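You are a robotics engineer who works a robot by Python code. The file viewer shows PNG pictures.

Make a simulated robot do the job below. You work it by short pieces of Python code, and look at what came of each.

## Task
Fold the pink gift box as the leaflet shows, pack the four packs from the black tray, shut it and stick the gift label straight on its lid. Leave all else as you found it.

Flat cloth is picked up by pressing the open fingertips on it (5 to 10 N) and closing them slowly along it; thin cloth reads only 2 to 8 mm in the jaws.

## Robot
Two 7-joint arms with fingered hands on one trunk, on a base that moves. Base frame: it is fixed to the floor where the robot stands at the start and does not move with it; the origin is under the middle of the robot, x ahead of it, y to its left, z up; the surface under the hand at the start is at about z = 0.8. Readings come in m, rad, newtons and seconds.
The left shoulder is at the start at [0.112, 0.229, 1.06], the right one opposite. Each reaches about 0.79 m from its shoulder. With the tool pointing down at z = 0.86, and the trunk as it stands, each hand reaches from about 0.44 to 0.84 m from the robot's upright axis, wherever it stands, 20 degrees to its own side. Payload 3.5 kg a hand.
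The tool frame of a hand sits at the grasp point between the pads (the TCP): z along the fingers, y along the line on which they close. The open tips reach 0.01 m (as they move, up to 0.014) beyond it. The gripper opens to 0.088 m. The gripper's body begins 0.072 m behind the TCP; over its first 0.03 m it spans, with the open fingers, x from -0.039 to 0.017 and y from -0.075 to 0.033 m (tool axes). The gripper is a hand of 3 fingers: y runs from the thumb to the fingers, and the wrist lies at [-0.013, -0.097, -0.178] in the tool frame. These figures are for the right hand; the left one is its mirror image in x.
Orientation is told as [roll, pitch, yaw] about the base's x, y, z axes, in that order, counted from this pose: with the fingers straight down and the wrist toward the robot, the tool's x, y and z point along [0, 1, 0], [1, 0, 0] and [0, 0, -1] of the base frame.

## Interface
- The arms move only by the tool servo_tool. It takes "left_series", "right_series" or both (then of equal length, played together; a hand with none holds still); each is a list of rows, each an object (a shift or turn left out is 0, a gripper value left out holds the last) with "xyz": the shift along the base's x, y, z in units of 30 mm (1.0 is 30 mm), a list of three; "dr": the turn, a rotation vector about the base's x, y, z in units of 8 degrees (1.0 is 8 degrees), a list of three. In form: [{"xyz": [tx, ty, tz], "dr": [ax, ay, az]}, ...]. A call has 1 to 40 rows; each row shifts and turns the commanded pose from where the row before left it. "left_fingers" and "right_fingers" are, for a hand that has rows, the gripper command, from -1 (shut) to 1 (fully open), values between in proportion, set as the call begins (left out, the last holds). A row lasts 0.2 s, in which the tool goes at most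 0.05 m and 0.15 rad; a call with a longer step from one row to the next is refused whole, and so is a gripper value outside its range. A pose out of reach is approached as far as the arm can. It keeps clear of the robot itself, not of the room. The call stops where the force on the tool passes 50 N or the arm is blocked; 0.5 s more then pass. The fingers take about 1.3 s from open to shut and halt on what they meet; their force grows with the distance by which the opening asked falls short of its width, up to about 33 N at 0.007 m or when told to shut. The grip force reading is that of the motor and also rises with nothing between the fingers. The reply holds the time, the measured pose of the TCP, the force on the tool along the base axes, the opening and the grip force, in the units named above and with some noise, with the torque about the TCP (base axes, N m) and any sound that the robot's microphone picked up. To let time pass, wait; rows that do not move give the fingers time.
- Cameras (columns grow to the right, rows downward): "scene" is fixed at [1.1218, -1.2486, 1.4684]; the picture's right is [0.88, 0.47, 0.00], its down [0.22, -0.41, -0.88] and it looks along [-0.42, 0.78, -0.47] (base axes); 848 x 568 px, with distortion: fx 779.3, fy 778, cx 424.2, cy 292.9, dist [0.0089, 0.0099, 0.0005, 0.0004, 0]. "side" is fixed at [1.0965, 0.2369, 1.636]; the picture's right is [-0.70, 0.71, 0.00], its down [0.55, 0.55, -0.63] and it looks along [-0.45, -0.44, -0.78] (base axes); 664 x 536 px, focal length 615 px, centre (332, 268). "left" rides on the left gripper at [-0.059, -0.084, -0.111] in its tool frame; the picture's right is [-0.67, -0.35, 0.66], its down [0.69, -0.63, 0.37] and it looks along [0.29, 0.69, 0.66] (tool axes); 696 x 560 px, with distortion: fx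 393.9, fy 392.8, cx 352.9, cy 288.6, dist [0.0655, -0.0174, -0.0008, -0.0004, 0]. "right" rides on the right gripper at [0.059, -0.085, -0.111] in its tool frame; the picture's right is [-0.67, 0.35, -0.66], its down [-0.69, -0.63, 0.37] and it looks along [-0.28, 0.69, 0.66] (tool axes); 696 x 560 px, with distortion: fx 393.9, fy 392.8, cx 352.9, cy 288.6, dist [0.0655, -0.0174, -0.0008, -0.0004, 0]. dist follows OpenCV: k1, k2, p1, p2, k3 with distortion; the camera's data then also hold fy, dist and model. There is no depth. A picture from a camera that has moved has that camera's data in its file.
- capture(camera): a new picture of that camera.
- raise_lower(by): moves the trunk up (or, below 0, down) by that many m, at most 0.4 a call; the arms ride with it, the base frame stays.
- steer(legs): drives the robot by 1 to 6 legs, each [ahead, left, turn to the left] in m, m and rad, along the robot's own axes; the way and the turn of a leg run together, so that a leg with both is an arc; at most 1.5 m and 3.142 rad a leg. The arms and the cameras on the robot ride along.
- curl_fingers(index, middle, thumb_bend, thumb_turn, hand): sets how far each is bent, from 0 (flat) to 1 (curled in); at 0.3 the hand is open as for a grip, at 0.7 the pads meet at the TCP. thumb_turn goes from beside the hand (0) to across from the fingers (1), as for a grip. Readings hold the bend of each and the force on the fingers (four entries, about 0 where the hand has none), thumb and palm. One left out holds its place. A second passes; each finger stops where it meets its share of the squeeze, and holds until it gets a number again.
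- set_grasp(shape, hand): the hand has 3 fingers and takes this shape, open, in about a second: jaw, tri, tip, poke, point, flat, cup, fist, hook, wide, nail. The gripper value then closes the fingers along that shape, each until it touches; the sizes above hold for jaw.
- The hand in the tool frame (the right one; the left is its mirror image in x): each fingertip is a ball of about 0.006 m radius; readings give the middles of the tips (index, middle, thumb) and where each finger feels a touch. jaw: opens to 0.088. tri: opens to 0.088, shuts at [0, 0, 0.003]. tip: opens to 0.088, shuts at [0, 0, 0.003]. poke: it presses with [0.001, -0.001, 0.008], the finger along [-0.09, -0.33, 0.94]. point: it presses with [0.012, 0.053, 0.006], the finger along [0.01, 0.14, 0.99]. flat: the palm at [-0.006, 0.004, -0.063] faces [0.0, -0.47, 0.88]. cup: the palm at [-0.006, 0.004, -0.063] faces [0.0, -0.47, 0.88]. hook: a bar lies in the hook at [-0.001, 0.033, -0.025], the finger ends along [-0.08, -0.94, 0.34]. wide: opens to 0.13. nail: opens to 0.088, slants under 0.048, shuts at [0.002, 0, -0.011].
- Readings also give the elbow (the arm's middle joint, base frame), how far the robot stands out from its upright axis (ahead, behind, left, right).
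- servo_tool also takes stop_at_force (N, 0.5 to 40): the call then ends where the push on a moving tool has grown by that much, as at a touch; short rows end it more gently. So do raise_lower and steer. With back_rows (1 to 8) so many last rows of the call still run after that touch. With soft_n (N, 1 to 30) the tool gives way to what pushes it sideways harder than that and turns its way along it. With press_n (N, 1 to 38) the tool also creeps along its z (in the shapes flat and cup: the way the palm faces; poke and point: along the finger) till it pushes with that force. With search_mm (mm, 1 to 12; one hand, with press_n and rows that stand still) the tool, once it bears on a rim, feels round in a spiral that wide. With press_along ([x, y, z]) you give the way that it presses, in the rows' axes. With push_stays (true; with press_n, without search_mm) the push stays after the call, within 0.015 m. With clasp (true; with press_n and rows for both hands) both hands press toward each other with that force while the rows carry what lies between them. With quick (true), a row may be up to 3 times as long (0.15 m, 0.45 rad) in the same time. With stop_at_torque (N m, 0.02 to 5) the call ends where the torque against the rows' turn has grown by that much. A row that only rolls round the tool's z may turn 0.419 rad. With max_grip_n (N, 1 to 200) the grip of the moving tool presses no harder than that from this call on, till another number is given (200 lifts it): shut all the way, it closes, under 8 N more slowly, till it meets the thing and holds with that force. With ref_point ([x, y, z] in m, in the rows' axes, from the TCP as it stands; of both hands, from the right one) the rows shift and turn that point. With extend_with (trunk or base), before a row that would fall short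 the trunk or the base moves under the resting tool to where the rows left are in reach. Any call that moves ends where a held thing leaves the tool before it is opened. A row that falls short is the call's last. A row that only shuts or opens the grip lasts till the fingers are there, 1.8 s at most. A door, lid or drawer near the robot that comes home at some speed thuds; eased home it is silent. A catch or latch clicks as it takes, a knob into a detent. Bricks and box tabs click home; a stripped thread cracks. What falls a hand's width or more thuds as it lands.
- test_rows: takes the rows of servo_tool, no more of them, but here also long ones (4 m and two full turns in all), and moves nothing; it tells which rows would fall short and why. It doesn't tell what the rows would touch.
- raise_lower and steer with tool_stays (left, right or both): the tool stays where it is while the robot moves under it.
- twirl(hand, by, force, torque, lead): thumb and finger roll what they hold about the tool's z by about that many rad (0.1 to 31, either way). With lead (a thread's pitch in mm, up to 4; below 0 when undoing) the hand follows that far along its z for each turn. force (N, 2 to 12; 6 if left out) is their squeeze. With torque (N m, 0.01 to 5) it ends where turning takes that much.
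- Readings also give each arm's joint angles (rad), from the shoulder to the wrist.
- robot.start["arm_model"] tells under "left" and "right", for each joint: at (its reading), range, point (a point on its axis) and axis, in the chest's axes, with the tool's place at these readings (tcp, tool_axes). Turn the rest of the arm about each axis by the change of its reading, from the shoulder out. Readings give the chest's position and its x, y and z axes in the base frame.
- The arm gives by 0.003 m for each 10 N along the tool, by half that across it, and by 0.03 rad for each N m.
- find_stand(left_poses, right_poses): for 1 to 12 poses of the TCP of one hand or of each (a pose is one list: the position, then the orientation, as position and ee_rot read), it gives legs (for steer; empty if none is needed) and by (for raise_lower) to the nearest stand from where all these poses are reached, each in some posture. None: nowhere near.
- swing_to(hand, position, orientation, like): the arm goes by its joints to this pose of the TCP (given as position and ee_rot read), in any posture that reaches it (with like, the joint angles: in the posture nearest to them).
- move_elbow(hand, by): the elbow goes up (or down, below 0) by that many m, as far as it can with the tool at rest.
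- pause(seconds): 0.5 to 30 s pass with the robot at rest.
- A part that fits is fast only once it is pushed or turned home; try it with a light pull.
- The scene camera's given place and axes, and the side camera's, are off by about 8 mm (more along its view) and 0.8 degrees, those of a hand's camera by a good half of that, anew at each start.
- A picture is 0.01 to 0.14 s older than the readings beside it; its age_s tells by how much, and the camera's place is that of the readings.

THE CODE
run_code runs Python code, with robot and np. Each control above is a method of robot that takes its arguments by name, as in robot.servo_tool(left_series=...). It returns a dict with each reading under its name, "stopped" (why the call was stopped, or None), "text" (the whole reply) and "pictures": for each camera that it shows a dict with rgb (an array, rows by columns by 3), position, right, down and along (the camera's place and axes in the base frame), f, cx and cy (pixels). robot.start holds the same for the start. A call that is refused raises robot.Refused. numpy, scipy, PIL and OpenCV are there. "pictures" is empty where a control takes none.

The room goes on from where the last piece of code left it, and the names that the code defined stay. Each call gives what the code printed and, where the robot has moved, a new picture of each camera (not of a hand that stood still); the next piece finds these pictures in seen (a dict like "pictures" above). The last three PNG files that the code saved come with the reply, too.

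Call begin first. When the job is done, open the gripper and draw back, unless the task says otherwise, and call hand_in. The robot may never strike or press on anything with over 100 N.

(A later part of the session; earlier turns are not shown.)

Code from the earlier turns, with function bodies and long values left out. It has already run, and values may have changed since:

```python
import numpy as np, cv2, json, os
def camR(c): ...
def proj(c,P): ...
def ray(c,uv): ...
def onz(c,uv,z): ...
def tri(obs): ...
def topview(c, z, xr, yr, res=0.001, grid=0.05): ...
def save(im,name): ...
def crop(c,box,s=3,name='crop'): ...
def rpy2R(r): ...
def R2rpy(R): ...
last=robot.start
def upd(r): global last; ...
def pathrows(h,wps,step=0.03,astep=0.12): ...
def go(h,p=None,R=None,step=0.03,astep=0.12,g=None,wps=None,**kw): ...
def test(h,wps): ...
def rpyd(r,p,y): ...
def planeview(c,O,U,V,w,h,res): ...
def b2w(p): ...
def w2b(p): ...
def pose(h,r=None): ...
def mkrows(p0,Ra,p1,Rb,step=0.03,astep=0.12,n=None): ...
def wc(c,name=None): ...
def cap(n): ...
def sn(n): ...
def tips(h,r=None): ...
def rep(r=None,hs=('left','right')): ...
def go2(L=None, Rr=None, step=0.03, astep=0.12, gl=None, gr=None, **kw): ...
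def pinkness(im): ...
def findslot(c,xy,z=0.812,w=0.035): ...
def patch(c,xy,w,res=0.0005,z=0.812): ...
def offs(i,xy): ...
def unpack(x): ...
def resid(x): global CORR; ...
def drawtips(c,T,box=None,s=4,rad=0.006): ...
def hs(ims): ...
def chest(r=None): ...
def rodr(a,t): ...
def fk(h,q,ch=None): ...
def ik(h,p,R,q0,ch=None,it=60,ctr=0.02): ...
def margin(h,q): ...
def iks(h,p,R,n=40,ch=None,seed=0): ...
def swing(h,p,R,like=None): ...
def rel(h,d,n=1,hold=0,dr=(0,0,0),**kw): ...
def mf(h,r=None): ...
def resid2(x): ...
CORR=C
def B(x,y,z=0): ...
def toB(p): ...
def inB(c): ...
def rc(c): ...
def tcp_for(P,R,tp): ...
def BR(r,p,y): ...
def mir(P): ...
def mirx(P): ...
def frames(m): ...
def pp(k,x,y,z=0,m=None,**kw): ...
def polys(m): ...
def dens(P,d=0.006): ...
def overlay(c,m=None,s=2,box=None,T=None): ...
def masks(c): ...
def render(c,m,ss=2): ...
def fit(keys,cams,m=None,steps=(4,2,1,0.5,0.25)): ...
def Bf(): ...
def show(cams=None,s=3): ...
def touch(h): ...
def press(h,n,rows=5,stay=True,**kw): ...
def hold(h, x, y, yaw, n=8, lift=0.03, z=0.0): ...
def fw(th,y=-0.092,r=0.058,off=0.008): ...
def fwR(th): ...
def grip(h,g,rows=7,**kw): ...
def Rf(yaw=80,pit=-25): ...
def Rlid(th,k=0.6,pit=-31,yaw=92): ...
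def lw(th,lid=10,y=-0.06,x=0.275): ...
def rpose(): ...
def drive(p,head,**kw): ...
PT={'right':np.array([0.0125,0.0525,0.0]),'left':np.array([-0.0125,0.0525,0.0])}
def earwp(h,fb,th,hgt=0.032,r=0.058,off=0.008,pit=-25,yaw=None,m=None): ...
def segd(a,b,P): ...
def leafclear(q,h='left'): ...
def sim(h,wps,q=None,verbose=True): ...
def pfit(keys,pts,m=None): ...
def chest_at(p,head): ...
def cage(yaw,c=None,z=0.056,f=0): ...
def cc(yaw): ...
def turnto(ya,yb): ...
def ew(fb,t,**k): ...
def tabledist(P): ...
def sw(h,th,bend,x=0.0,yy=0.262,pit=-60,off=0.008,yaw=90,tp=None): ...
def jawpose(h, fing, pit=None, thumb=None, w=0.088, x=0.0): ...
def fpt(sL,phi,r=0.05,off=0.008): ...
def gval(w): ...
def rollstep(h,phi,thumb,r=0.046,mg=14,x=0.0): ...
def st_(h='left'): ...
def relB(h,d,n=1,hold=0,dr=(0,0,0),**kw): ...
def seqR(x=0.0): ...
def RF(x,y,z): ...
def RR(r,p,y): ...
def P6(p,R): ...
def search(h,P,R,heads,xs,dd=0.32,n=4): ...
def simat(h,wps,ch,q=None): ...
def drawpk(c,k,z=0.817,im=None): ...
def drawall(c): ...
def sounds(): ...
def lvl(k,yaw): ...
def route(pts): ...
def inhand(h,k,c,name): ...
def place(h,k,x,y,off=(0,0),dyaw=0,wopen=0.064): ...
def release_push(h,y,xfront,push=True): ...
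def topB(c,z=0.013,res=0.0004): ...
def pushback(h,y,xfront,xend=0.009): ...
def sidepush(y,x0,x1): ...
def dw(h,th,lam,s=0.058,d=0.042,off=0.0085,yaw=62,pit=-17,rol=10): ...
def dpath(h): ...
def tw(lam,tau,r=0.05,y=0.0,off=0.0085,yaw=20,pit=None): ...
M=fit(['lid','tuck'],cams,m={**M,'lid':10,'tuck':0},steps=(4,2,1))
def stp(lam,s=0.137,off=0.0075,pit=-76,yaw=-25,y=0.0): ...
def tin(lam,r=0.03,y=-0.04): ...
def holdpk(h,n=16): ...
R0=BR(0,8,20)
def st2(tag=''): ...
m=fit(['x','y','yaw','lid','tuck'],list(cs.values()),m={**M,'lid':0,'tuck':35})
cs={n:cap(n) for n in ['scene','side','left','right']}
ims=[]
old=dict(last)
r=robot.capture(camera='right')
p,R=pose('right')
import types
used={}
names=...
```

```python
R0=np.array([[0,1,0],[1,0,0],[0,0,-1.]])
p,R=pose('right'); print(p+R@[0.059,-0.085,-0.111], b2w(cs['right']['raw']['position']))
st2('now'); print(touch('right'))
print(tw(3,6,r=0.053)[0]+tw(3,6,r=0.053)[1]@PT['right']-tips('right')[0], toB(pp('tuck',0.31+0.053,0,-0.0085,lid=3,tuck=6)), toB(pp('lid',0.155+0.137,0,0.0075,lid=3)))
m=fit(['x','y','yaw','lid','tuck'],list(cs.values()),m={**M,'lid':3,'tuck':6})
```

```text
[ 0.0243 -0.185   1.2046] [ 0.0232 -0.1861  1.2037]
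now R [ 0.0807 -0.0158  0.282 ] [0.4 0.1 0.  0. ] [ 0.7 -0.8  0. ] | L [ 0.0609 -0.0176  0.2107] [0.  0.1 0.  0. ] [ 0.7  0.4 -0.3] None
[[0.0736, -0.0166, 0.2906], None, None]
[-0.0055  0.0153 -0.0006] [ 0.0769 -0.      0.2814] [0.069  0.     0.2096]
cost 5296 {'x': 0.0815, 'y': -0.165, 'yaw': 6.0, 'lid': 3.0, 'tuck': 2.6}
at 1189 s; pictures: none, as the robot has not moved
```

```python
YY=-0.016
go('left',*stp(3,pit=-66,y=YY,off=0.0065),step=0.005); st2('stop')
for a in [(3,10),(3,20),(3,32),(3,45)]:
    r=go('right',*tw(*a,r=0.053,y=YY),step=0.008,astep=0.06); st2(a)
    if r['stopped']: break
cs={n:cap(n) for n in ['scene','side','left','right']}
m=fit(['x','y','yaw','lid','tuck'],[cs['scene'],cs['side']],m={**M,'lid':3,'tuck':42})
save(hs([overlay(cs['scene'],m,s=3),overlay(cs['side'],m,s=3)]),'a')
```

```text
stop R [ 0.0807 -0.016   0.2825] [1.  0.  0.2 0. ] [ 1.8 -0.4 -0.8] | L [ 0.0701 -0.0156  0.2057] [0.5 0.  0.  0. ] [-1.4  1.  -0.4] None
(3, 10) R [ 0.0733 -0.0182  0.2826] [1.4 0.  0.  0. ] [ 1.1 -0.3  0.1] | L [ 0.0666 -0.0145  0.2132] [1.1 0.1 0.1 0. ] [-1.4  0.1  0.1] None
(3, 20) R [ 0.0668 -0.0169  0.2804] [3.5 0.  0.  0. ] [ 2.  -0.9  0.5] | L [ 0.0669 -0.0177  0.2132] [4.4 0.  0.  0. ] [-4.8  0.9  1. ] None
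(3, 32) R [ 0.0532 -0.0158  0.2763] [4.3 0.1 0.  0.1] [ 4.5 -0.5 -0.6] | L [ 0.0668 -0.0175  0.211 ] [5.5 0.1 0.1 0.1] [-6.3  0.1  1.5] None
(3, 45) R [ 0.0459 -0.0187  0.2732] [5.5 0.1 0.  0.1] [ 3.4 -0.7  4.7] | L [ 0.0662 -0.0168  0.2107] [5.9 0.1 0.1 0. ] [-5.8 -0.3  3. ] None
cost 917 {'x': 0.0938, 'y': -0.1655, 'yaw': 6.2, 'lid': 9.4, 'tuck': 22.1}
at 1193 s; pictures: scene, right, left, side, a.png
```

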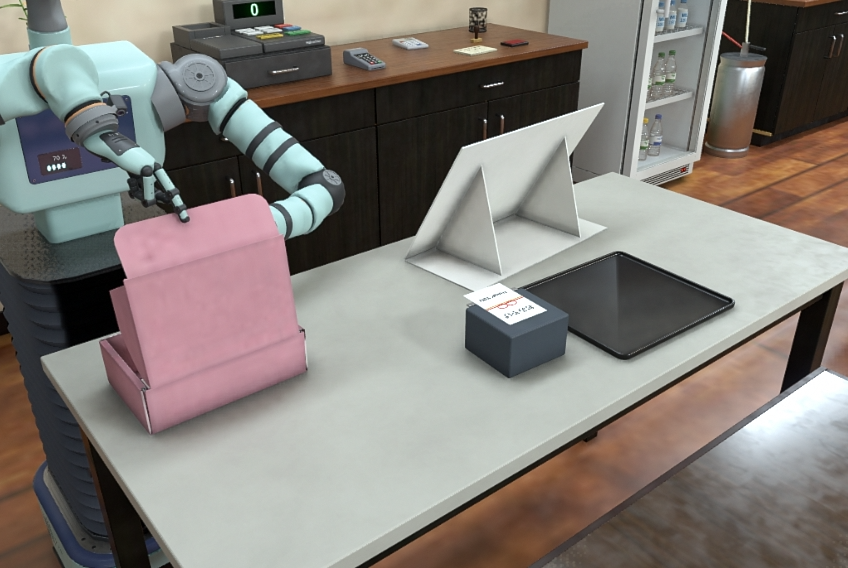

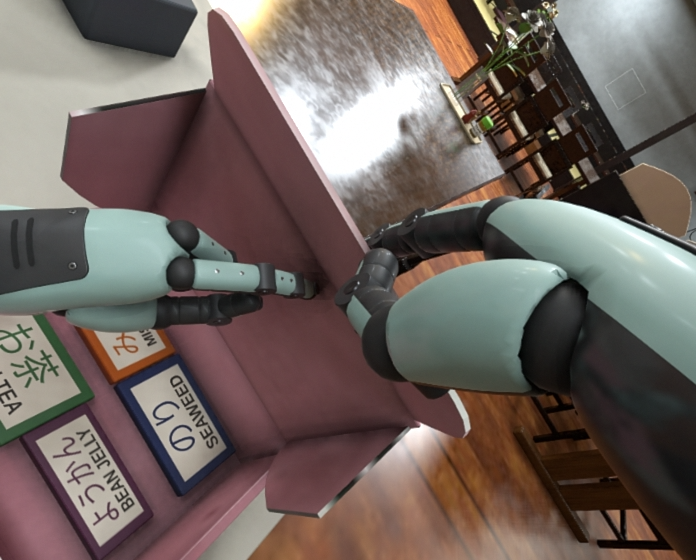

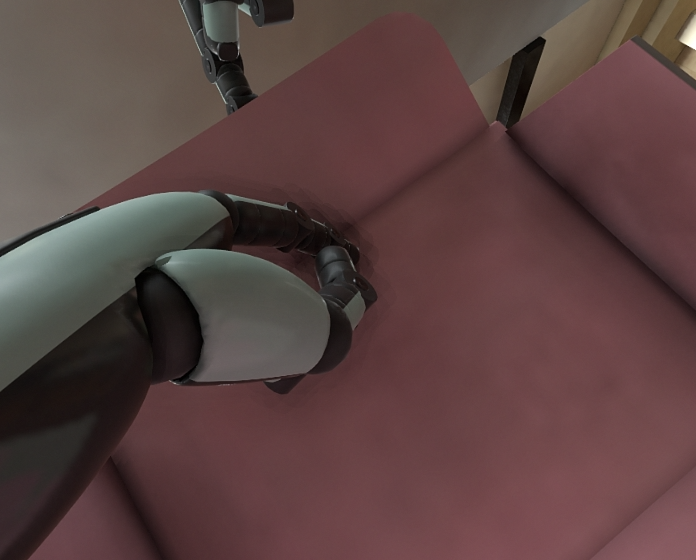

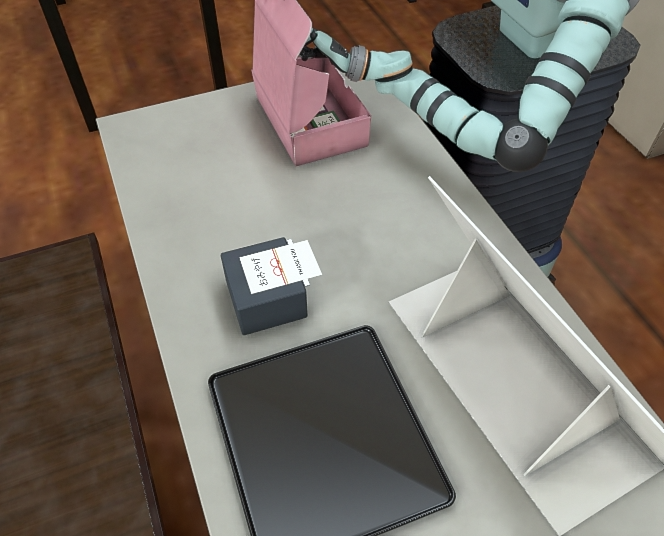

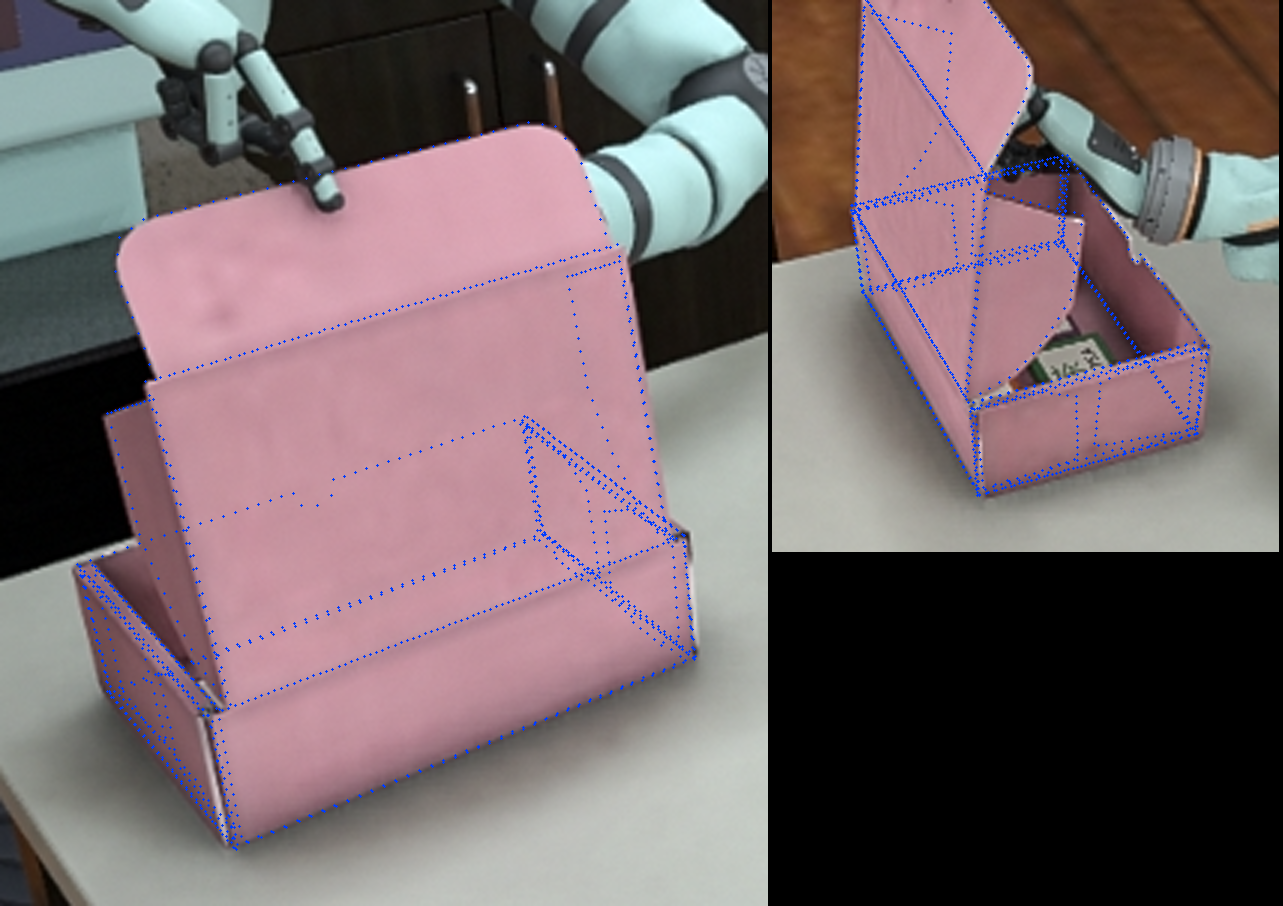

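```python
M.update(x=0.0928,y=-0.1640,lid=9.5,tuck=24)
def est():
    # lid angle from left tip, tuck angle from right tip
    from scipy.optimize import brentq
    tl=toB(tips('left'))[0]; tr=toB(tips('right'))[0]
    def dl(l):
        a=toB(pp('lid',0.155,0,0,lid=l)); n=toB(pp('lid',0.155,0,1,lid=l))-a; return (tl-a)@n-0.006
    l=brentq(dl,-40,80)
    def dt(t):
        a=toB(pp('tuck',0.31,0,0,lid=l,tuck=t)); n=toB(pp('tuck',0.31,0,1,lid=l,tuck=t))-a; return (tr-a)@n+0.008
    t=brentq(dt,-20,130); a=toB(pp('tuck',0.31,0,0,lid=l,tuck=t))
    return round(l,1),round(t,1),round(float(np.linalg.norm((tr-a)[[0,2]])),4)
print(est()); st2()
for a in [(9.5,38),(9.5,48),(9.5,58)]:
    r=go('right',*tw(*a,r=0.053,y=YY),step=0.006,astep=0.05); st2(a); print(est())
    if r['stopped']: break
cs={n:cap(n) for n in ['scene','side','left','right']}
m=fit(['x','y','yaw','lid','tuck'],[cs['scene'],cs['side']],m={**M,'lid':10,'tuck':50})
save(hs([overlay(cs['scene'],m,s=3),overlay(cs['side'],m,s=3)]),'a')
```

```text
(9.3, 27.4, 0.0533)
 R [ 0.0348 -0.0165  0.2732] [5.5 0.1 0.  0.1] [ 3.4 -0.7  4.7] | L [ 0.0551 -0.0146  0.2107] [5.9 0.1 0.1 0. ] [-5.8 -0.3  3. ] None
(9.5, 38) R [ 0.0283 -0.0139  0.2661] [5.2 0.1 0.  0. ] [4.1 0.6 2.2] | L [ 0.0563 -0.0154  0.2089] [6.8 0.  0.  0.1] [-6.7 -0.7  0.2] None
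(8.9, 39.4, 0.0514)
(9.5, 48) R [ 0.0181 -0.0165  0.2632] [4.5 0.  0.1 0.1] [ 3.5 -0.3  2.1] | L [ 0.0559 -0.0141  0.2101] [6.2 0.  0.1 0.1] [-5.8 -0.7 -0.5] None
(9.0, 48.3, 0.0563)
(9.5, 58) R [ 0.0118 -0.018   0.2542] [4.4 0.  0.  0.1] [ 1.8 -0.8  4. ] | L [ 0.0551 -0.0127  0.2092] [3.8 0.  0.  0. ] [-3.8 -1.1 -0.5] None
(9.4, 58.6, 0.0555)
cost 934 {'x': 0.0973, 'y': -0.1645, 'yaw': 6.8, 'lid': 10.0, 'tuck': 51.9}
at 1196 s; pictures: scene, right, side, a.png
```

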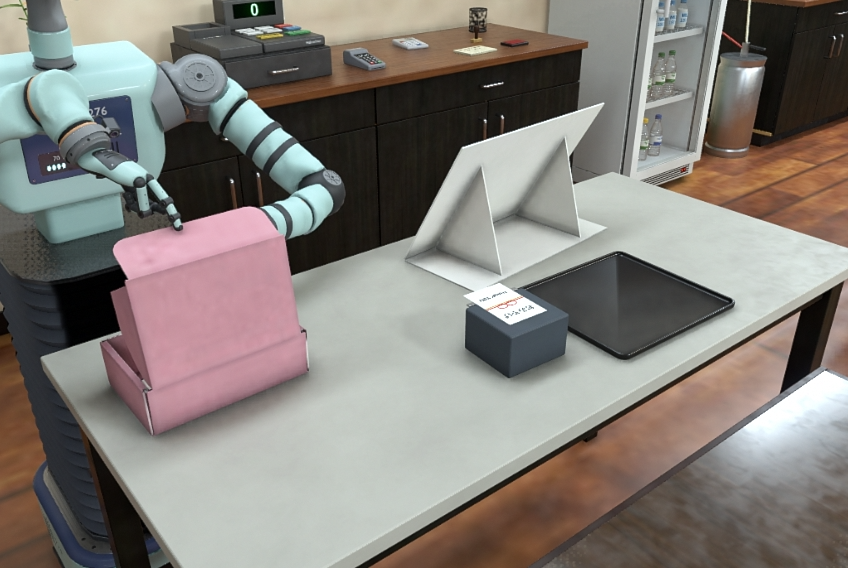

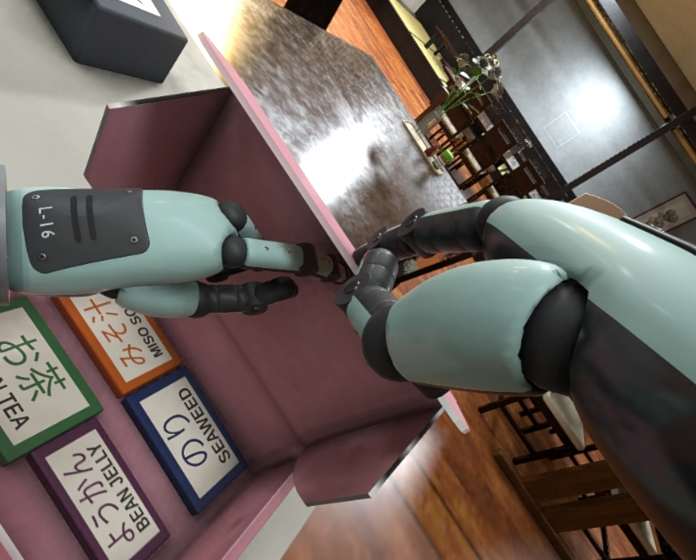

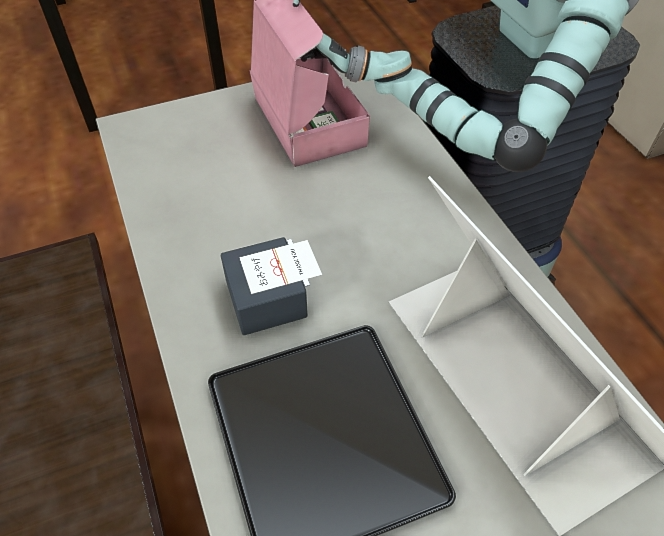

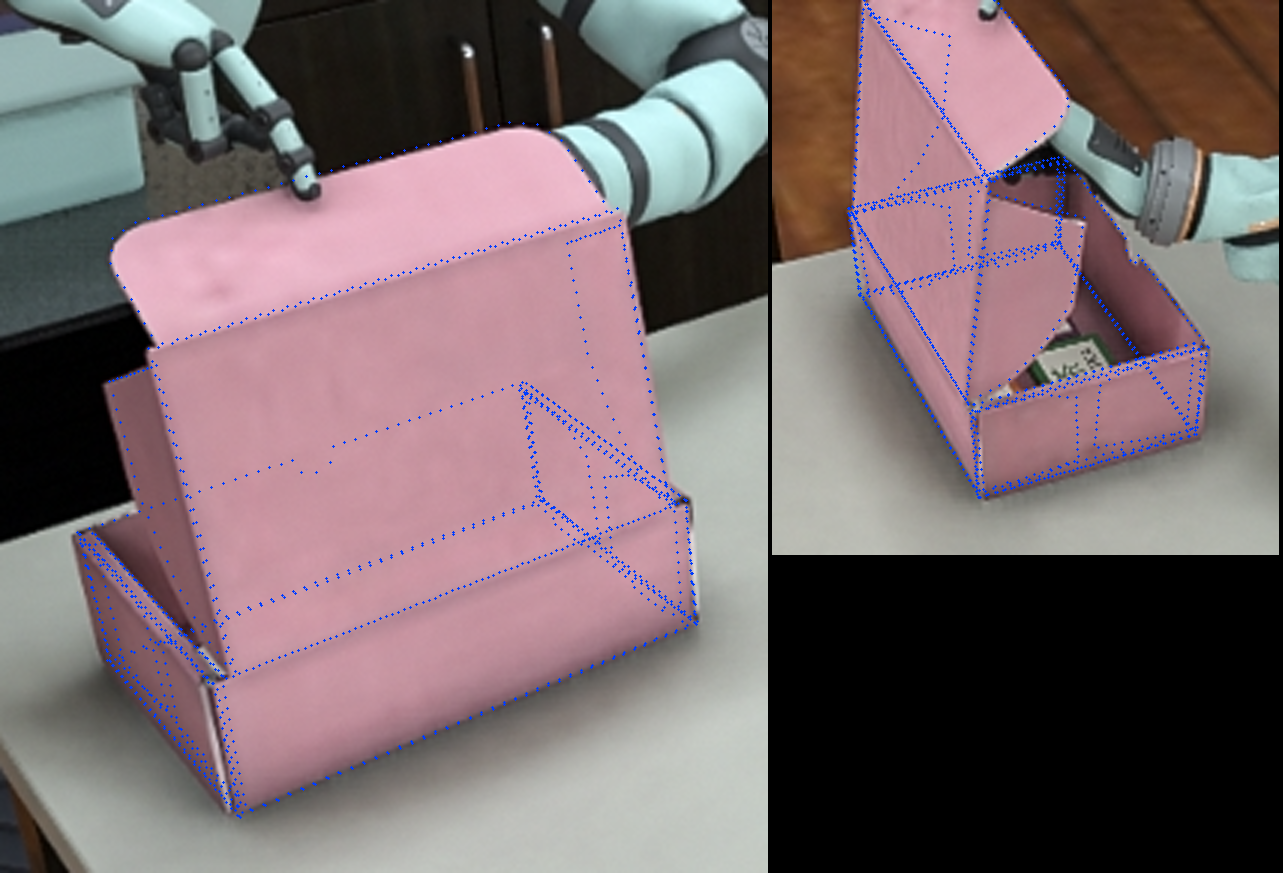

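```python
M.update(x=0.0955,y=-0.1635,yaw=6.6,lid=10,tuck=54)
print(est()); st2()
pl,Rl=pose('left'); tipl=pl+Rl@PT['left']; Rn=BR(0,-74,-25)
go('left',tcp_for(tipl+[0,0,-0.004],Rn,PT['left']),Rn,astep=0.03); st2('L'); print(est())
for a in [(10,64),(10,72),(10,80)]:
    r=go('right',*tw(*a,r=0.052,y=YY),step=0.005,astep=0.05); st2(a); print(est(),touch('left'))
    if r['stopped']: break
cs={n:cap(n) for n in ['scene','side','left','right']}
m=fit(['x','y','yaw','lid','tuck'],[cs['scene'],cs['side']],m={**M,'lid':10,'tuck':75})
save(hs([overlay(cs['scene'],m,s=3),overlay(cs['side'],m,s=3)]),'a')
```

```text
(10.6, 56.9, 0.0556)
 R [ 0.0089 -0.0183  0.2542] [4.4 0.  0.  0.1] [ 1.8 -0.8  4. ] | L [ 0.0522 -0.0132  0.2092] [3.8 0.  0.  0. ] [-3.8 -1.1 -0.5] None
L R [ 0.0083 -0.0172  0.2518] [3.  0.1 0.1 0. ] [ 1.2 -0.7  2.6] | L [ 0.0537 -0.0162  0.2075] [2.3 0.  0.  0. ] [-3.1 -1.1  0.7] None
(10.1, 60.6, 0.0559)
(10, 64) R [ 0.0101 -0.0167  0.2501] [3.2 0.1 0.1 0. ] [ 0.3 -0.6  3.4] | L [ 0.0529 -0.0155  0.2046] [0.9 0.  0.  0. ] [-1.1  0.1 -0.4] None
(10.6, 60.5, 0.0525) [[0.0592, -0.0145, 0.2088], None, None]
(10, 72) R [ 0.0062 -0.0165  0.2416] [4.  0.  0.  0.1] [-0.8  1.   4.7] | L [ 0.0526 -0.0149  0.2055] [0.3 0.  0.  0. ] [-0.6 -0.4  0.6] None
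(10.7, 70.5, 0.0526) [[0.061, -0.0149, 0.2093], None, None]
(10, 80) R [ 0.0063 -0.0173  0.236 ] [4.  0.1 0.  0.1] [-0.8 -0.4  4.9] | L [ 0.0545 -0.0153  0.2051] [0.4 0.  0.  0. ] [-0.6 -0.4 -1.3] None
(9.9, 77.9, 0.0531) [[0.0597, -0.0164, 0.2109], None, None]
cost 977 {'x': 0.098, 'y': -0.1645, 'yaw': 6.9, 'lid': 10.0, 'tuck': 69.8}
at 1201 s; pictures: scene, right, left, side, a.png
```

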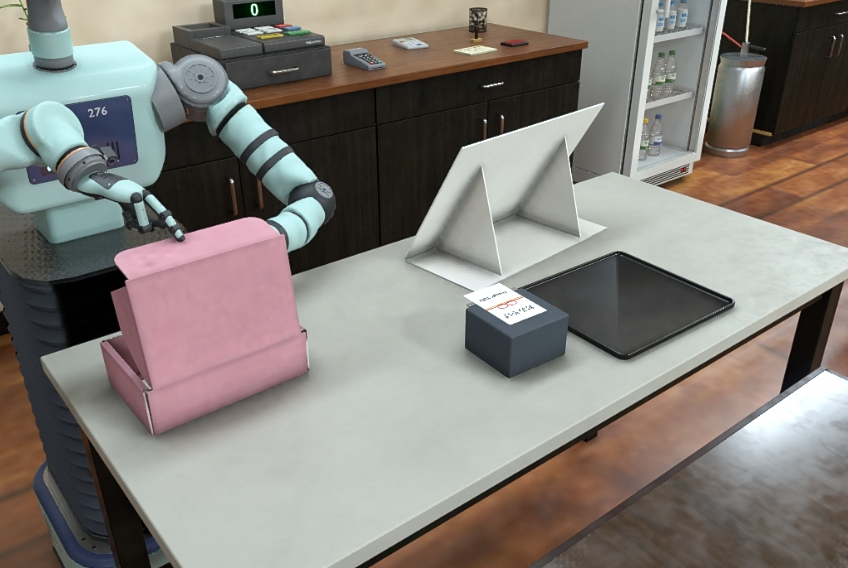

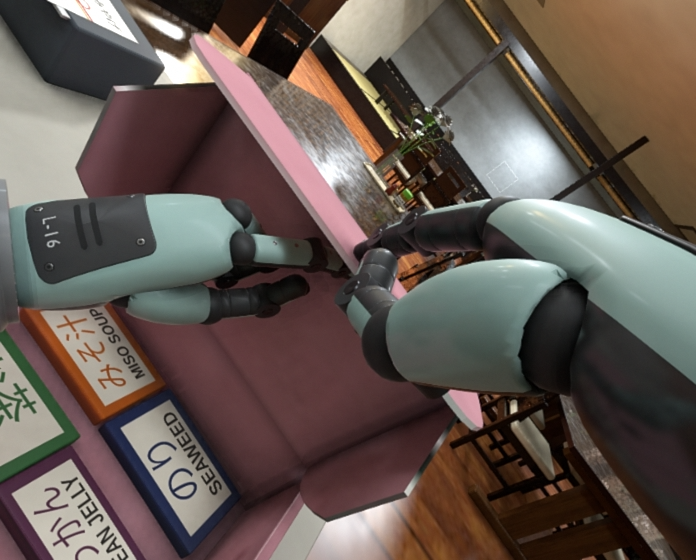

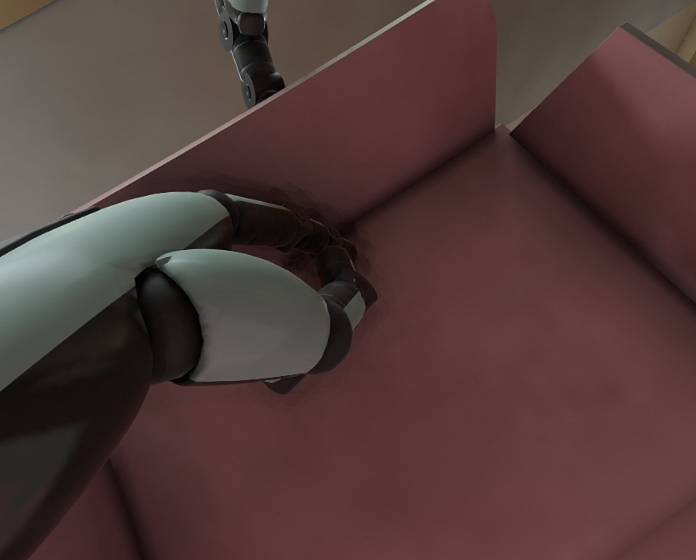

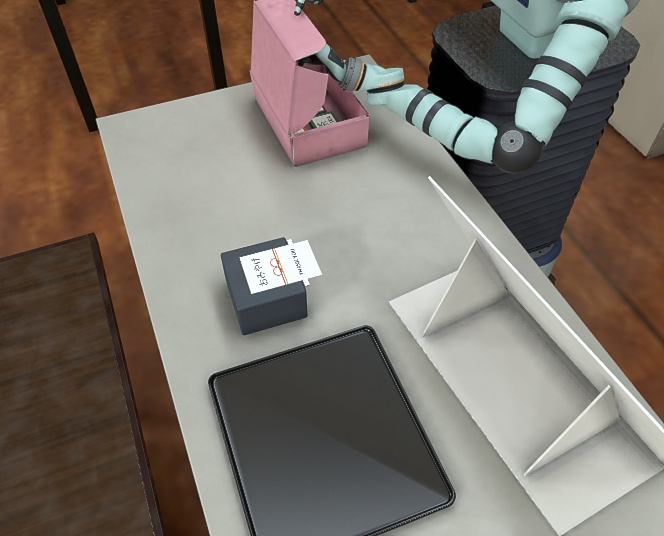

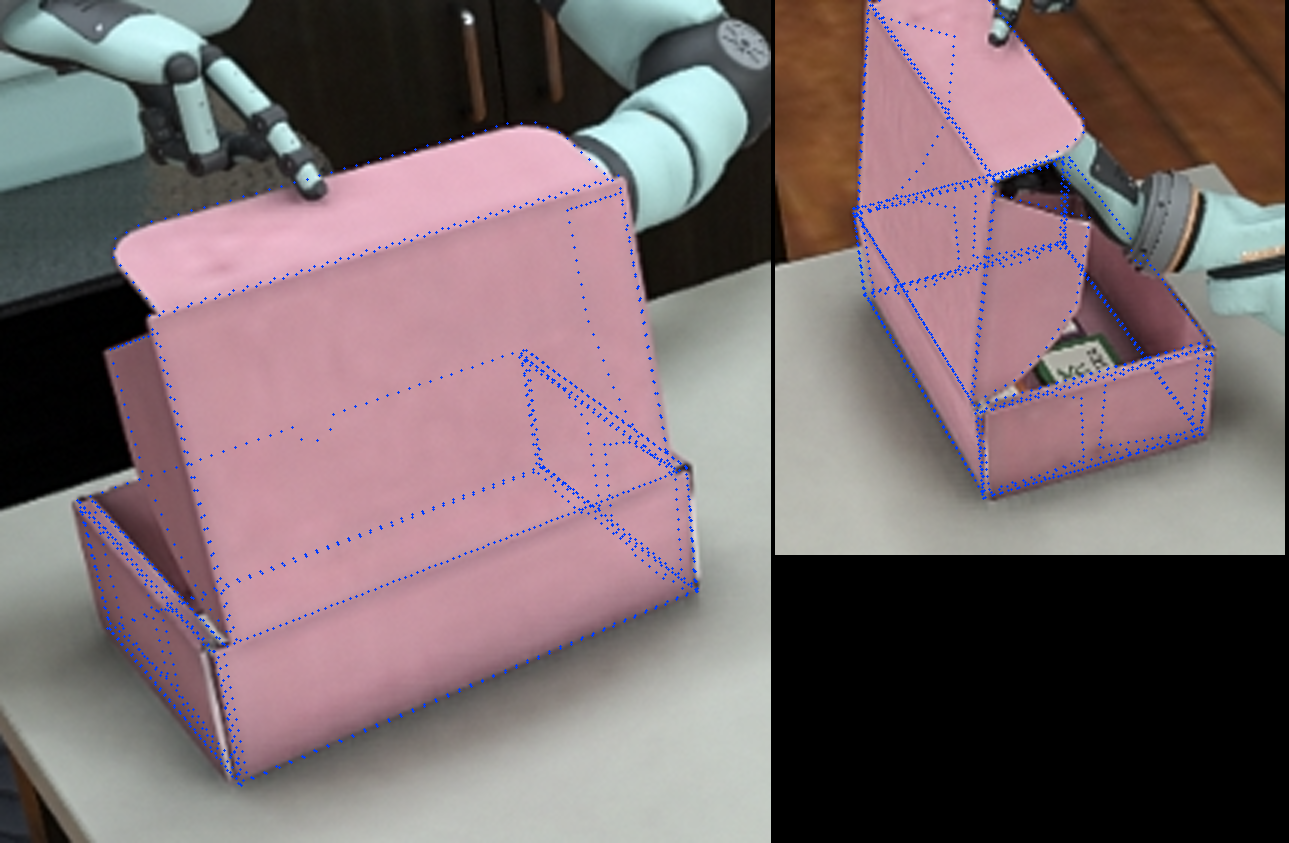

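```python
relB('left',(-0.02,0.005,-0.002),n=3); st2('L')
go('left',wps=[(pose('left')[0]+Bf()[1]@np.array([-0.05,0.03,0.005]),BR(0,-66,-25))],step=0.015); st2('L')
for a in [(10,87),(10,95)]:
    r=go('right',*tw(*a,r=0.052,y=YY),step=0.005,astep=0.05); st2(a)
    if r['stopped']: break
cs={n:cap(n) for n in ['scene','side','left','right']}
m=fit(['x','y','yaw','lid','tuck'],[cs['scene'],cs['side']],m={**M,'lid':10,'tuck':90})
m2=fit(['lid','tuck'],list(cs.values()),m={**M,'lid':10,'tuck':90})
save(hs([overlay(cs['scene'],m2,s=3),overlay(cs['side'],m2,s=3)]),'a')
save(hs([overlay(cs['left'],m2,s=1),overlay(cs['right'],m2,s=1)]),'b')
```

```text
L R [ 0.0072 -0.0165  0.2353] [3.4 0.1 0.1 0.2] [-1.3  1.   4.3] | L [ 0.0375 -0.0094  0.2025] [0.  0.1 0.1 0. ] [-0.2 -0.3 -0.8] None
L R [ 0.0073 -0.0158  0.2353] [3.2 0.1 0.  0.1] [-0.2  0.1  2.3] | L [-0.0093  0.0165  0.2047] [0. 0. 0. 0.] [0.1 0.5 0.9] None
(10, 87) R [ 0.0064 -0.0165  0.228 ] [3.7 0.  0.1 0. ] [-0.   0.6  4.4] | L [-0.0094  0.0167  0.205 ] [0.  0.1 0.  0. ] [-0.3  0.2  0. ] None
(10, 95) R [ 0.0051 -0.017   0.2226] [3.5 0.  0.1 0. ] [-1.3 -0.1  4.1] | L [-0.0093  0.0167  0.2049] [0.  0.  0.  0.1] [ 0.1  0.3 -0.1] None
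cost 1037 {'x': 0.0978, 'y': -0.1655, 'yaw': 6.7, 'lid': 10.4, 'tuck': 85.5}
cost 8647 {'lid': 10.0, 'tuck': 88.9}
at 1205 s; pictures: scene, right, left, side, a.png, b.png
```

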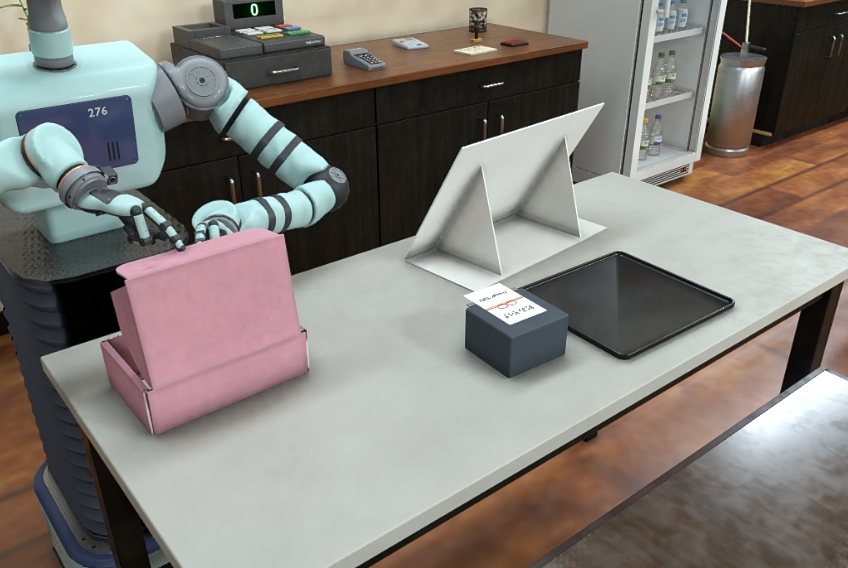

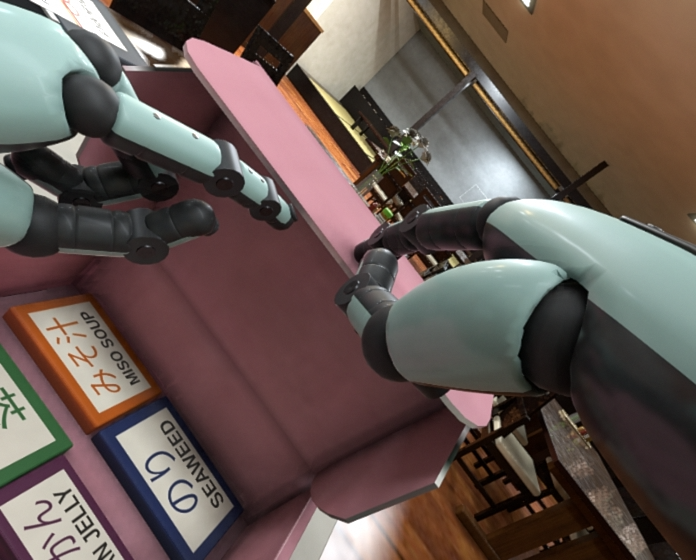

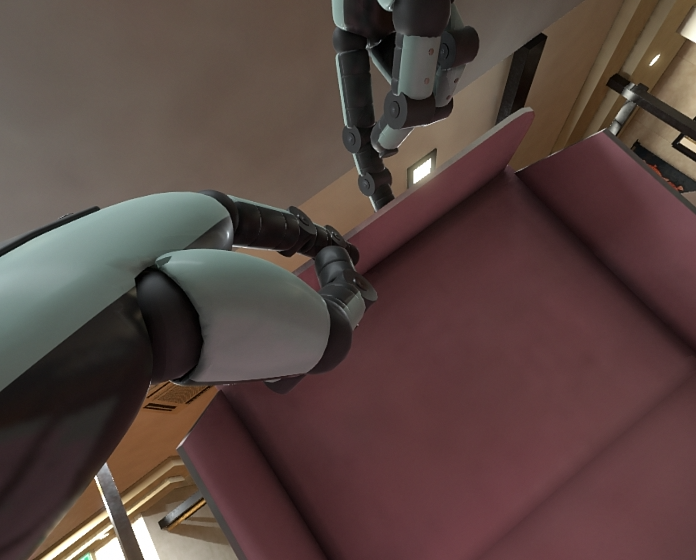

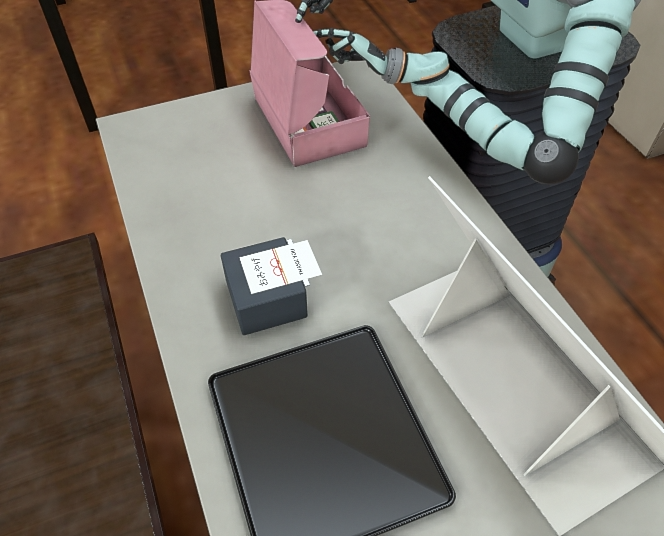

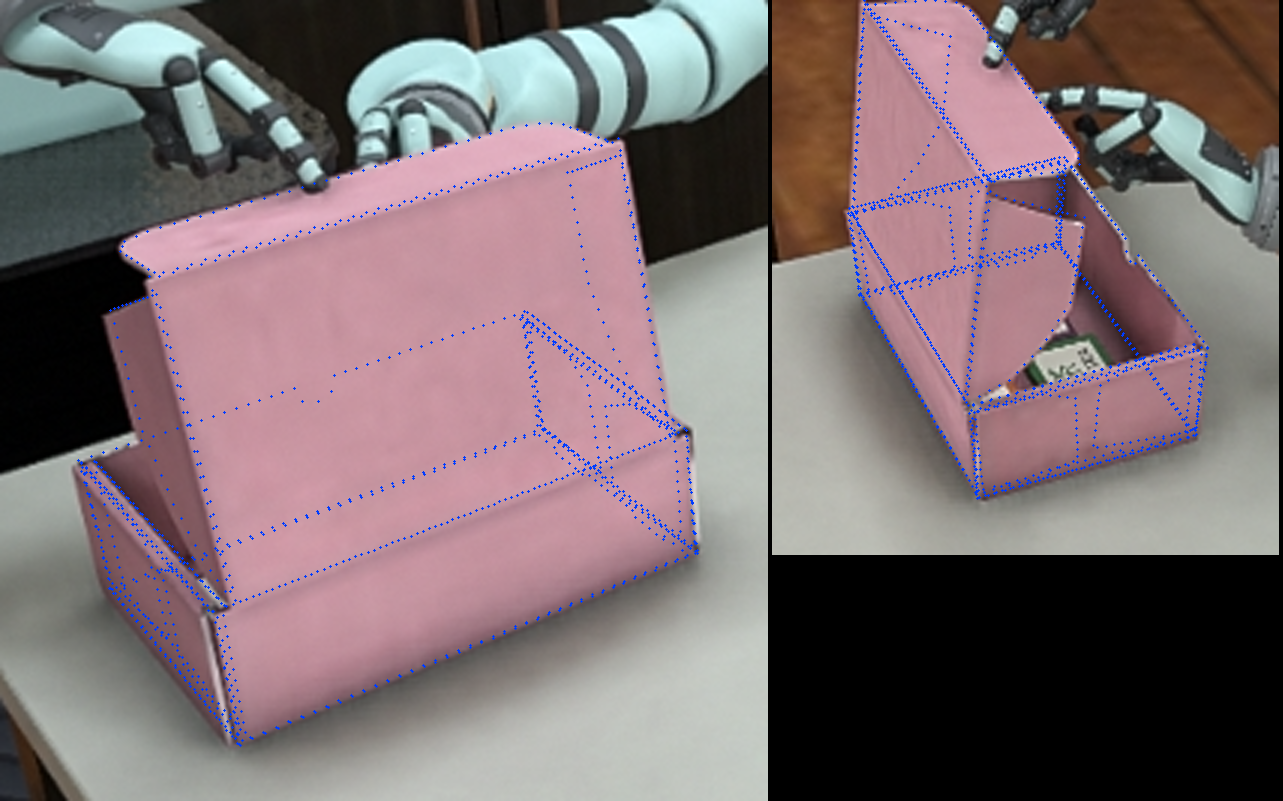

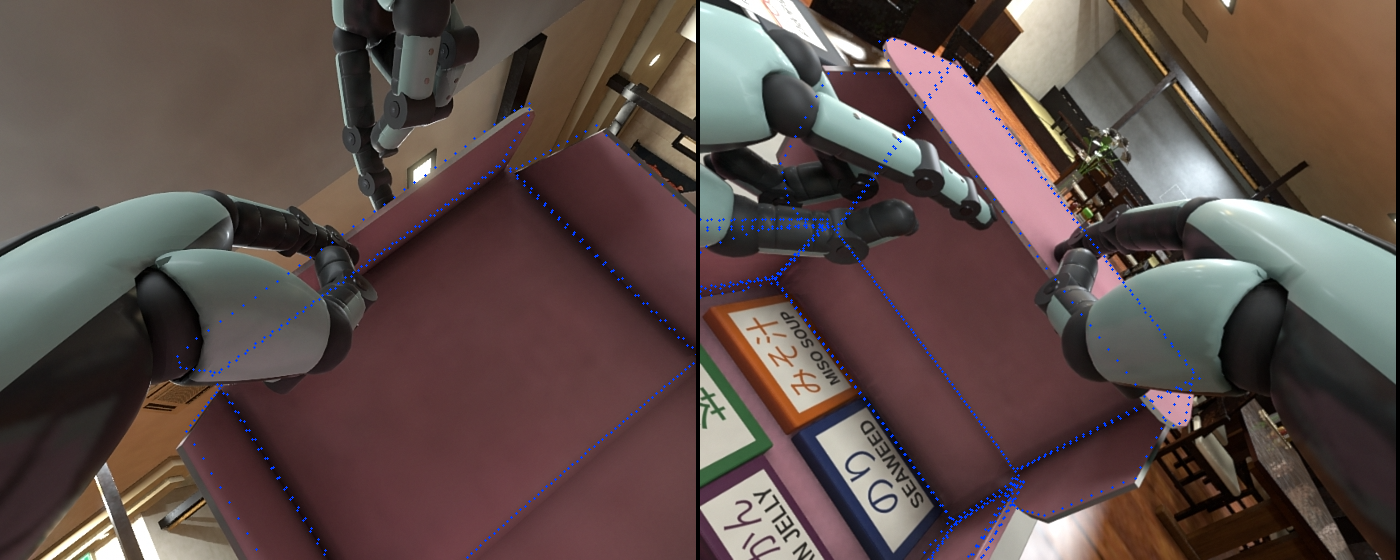

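```python
go('left',wps=[(pose('left')[0]+Bf()[1]@np.array([-0.04,0.05,0.01]),BR(0,-50,-25))],step=0.015); st2('L')
for a in [(10,85),(9,76),(7,68),(4,60),(0,50)]:
    r=go('right',*tw(*a,r=0.052,y=YY),step=0.005,astep=0.05); st2(a)
    if r['stopped']: break
relB('right',(0,0,0.02),n=2)
cs={n:cap(n) for n in ['scene','side','left','right']}
m=fit(['x','y','yaw','lid','tuck'],[cs['scene'],cs['side']],m={**M,'lid':0,'tuck':65})
m2=fit(['x','y','yaw','lid','tuck','dL','dR'],list(cs.values()),m=m,steps=(2,1,0.5))
save(hs([overlay(cs['scene'],m2,s=3),overlay(cs['side'],m2,s=3)]),'a')
save(hs([overlay(cs['left'],m2,s=1),overlay(cs['right'],m2,s=1)]),'b')
```

```text
L R [ 0.0043 -0.0171  0.2219] [3.2 0.1 0.1 0. ] [-0.9  1.7  2.7] | L [-0.0375  0.0621  0.2071] [0.  0.  0.1 0.1] [-1.1  0.1  0.1] None
(10, 85) R [ 0.0059 -0.0195  0.2254] [1.7 0.1 0.  0.1] [-0.6  0.2  2.2] | L [-0.0374  0.0621  0.207 ] [0.  0.1 0.  0.1] [0.1 0.2 0.3] None
(9, 76) R [ 0.012  -0.0169  0.2397] [1.2 0.  0.  0.1] [-0.1  0.1  0.8] | L [-0.0375  0.0617  0.2071] [0.1 0.  0.  0. ] [0.5 0.2 0.1] None
(7, 68) R [ 0.0182 -0.0171  0.2481] [0.5 0.  0.  0. ] [0.4 0.5 0.5] | L [-0.0372  0.0619  0.207 ] [0.1 0.  0.1 0. ] [0.1 0.3 0.1] None
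(4, 60) R [ 0.0308 -0.017   0.2588] [0.2 0.  0.1 0. ] [-0.5  0.4 -0.4] | L [-0.0373  0.0619  0.207 ] [0. 0. 0. 0.] [-0.1 -0.7 -0.8] None
(0, 50) R [ 0.0491 -0.0172  0.2673] [0.  0.  0.1 0.1] [ 1.  -0.4  0.3] | L [-0.0374  0.062   0.207 ] [0.1 0.  0.  0.1] [-0.9  0.2 -0.2] None
cost 1027 {'x': 0.0975, 'y': -0.1645, 'yaw': 6.7, 'lid': 0.0, 'tuck': 59.4}
cost 10650 {'x': 0.098, 'y': -0.1635, 'yaw': 6.7, 'lid': 0.0, 'tuck': 62.4, 'dL': 83.5, 'dR': 84.0}
at 1214 s; pictures: scene, right, left, side, a.png, b.png
```

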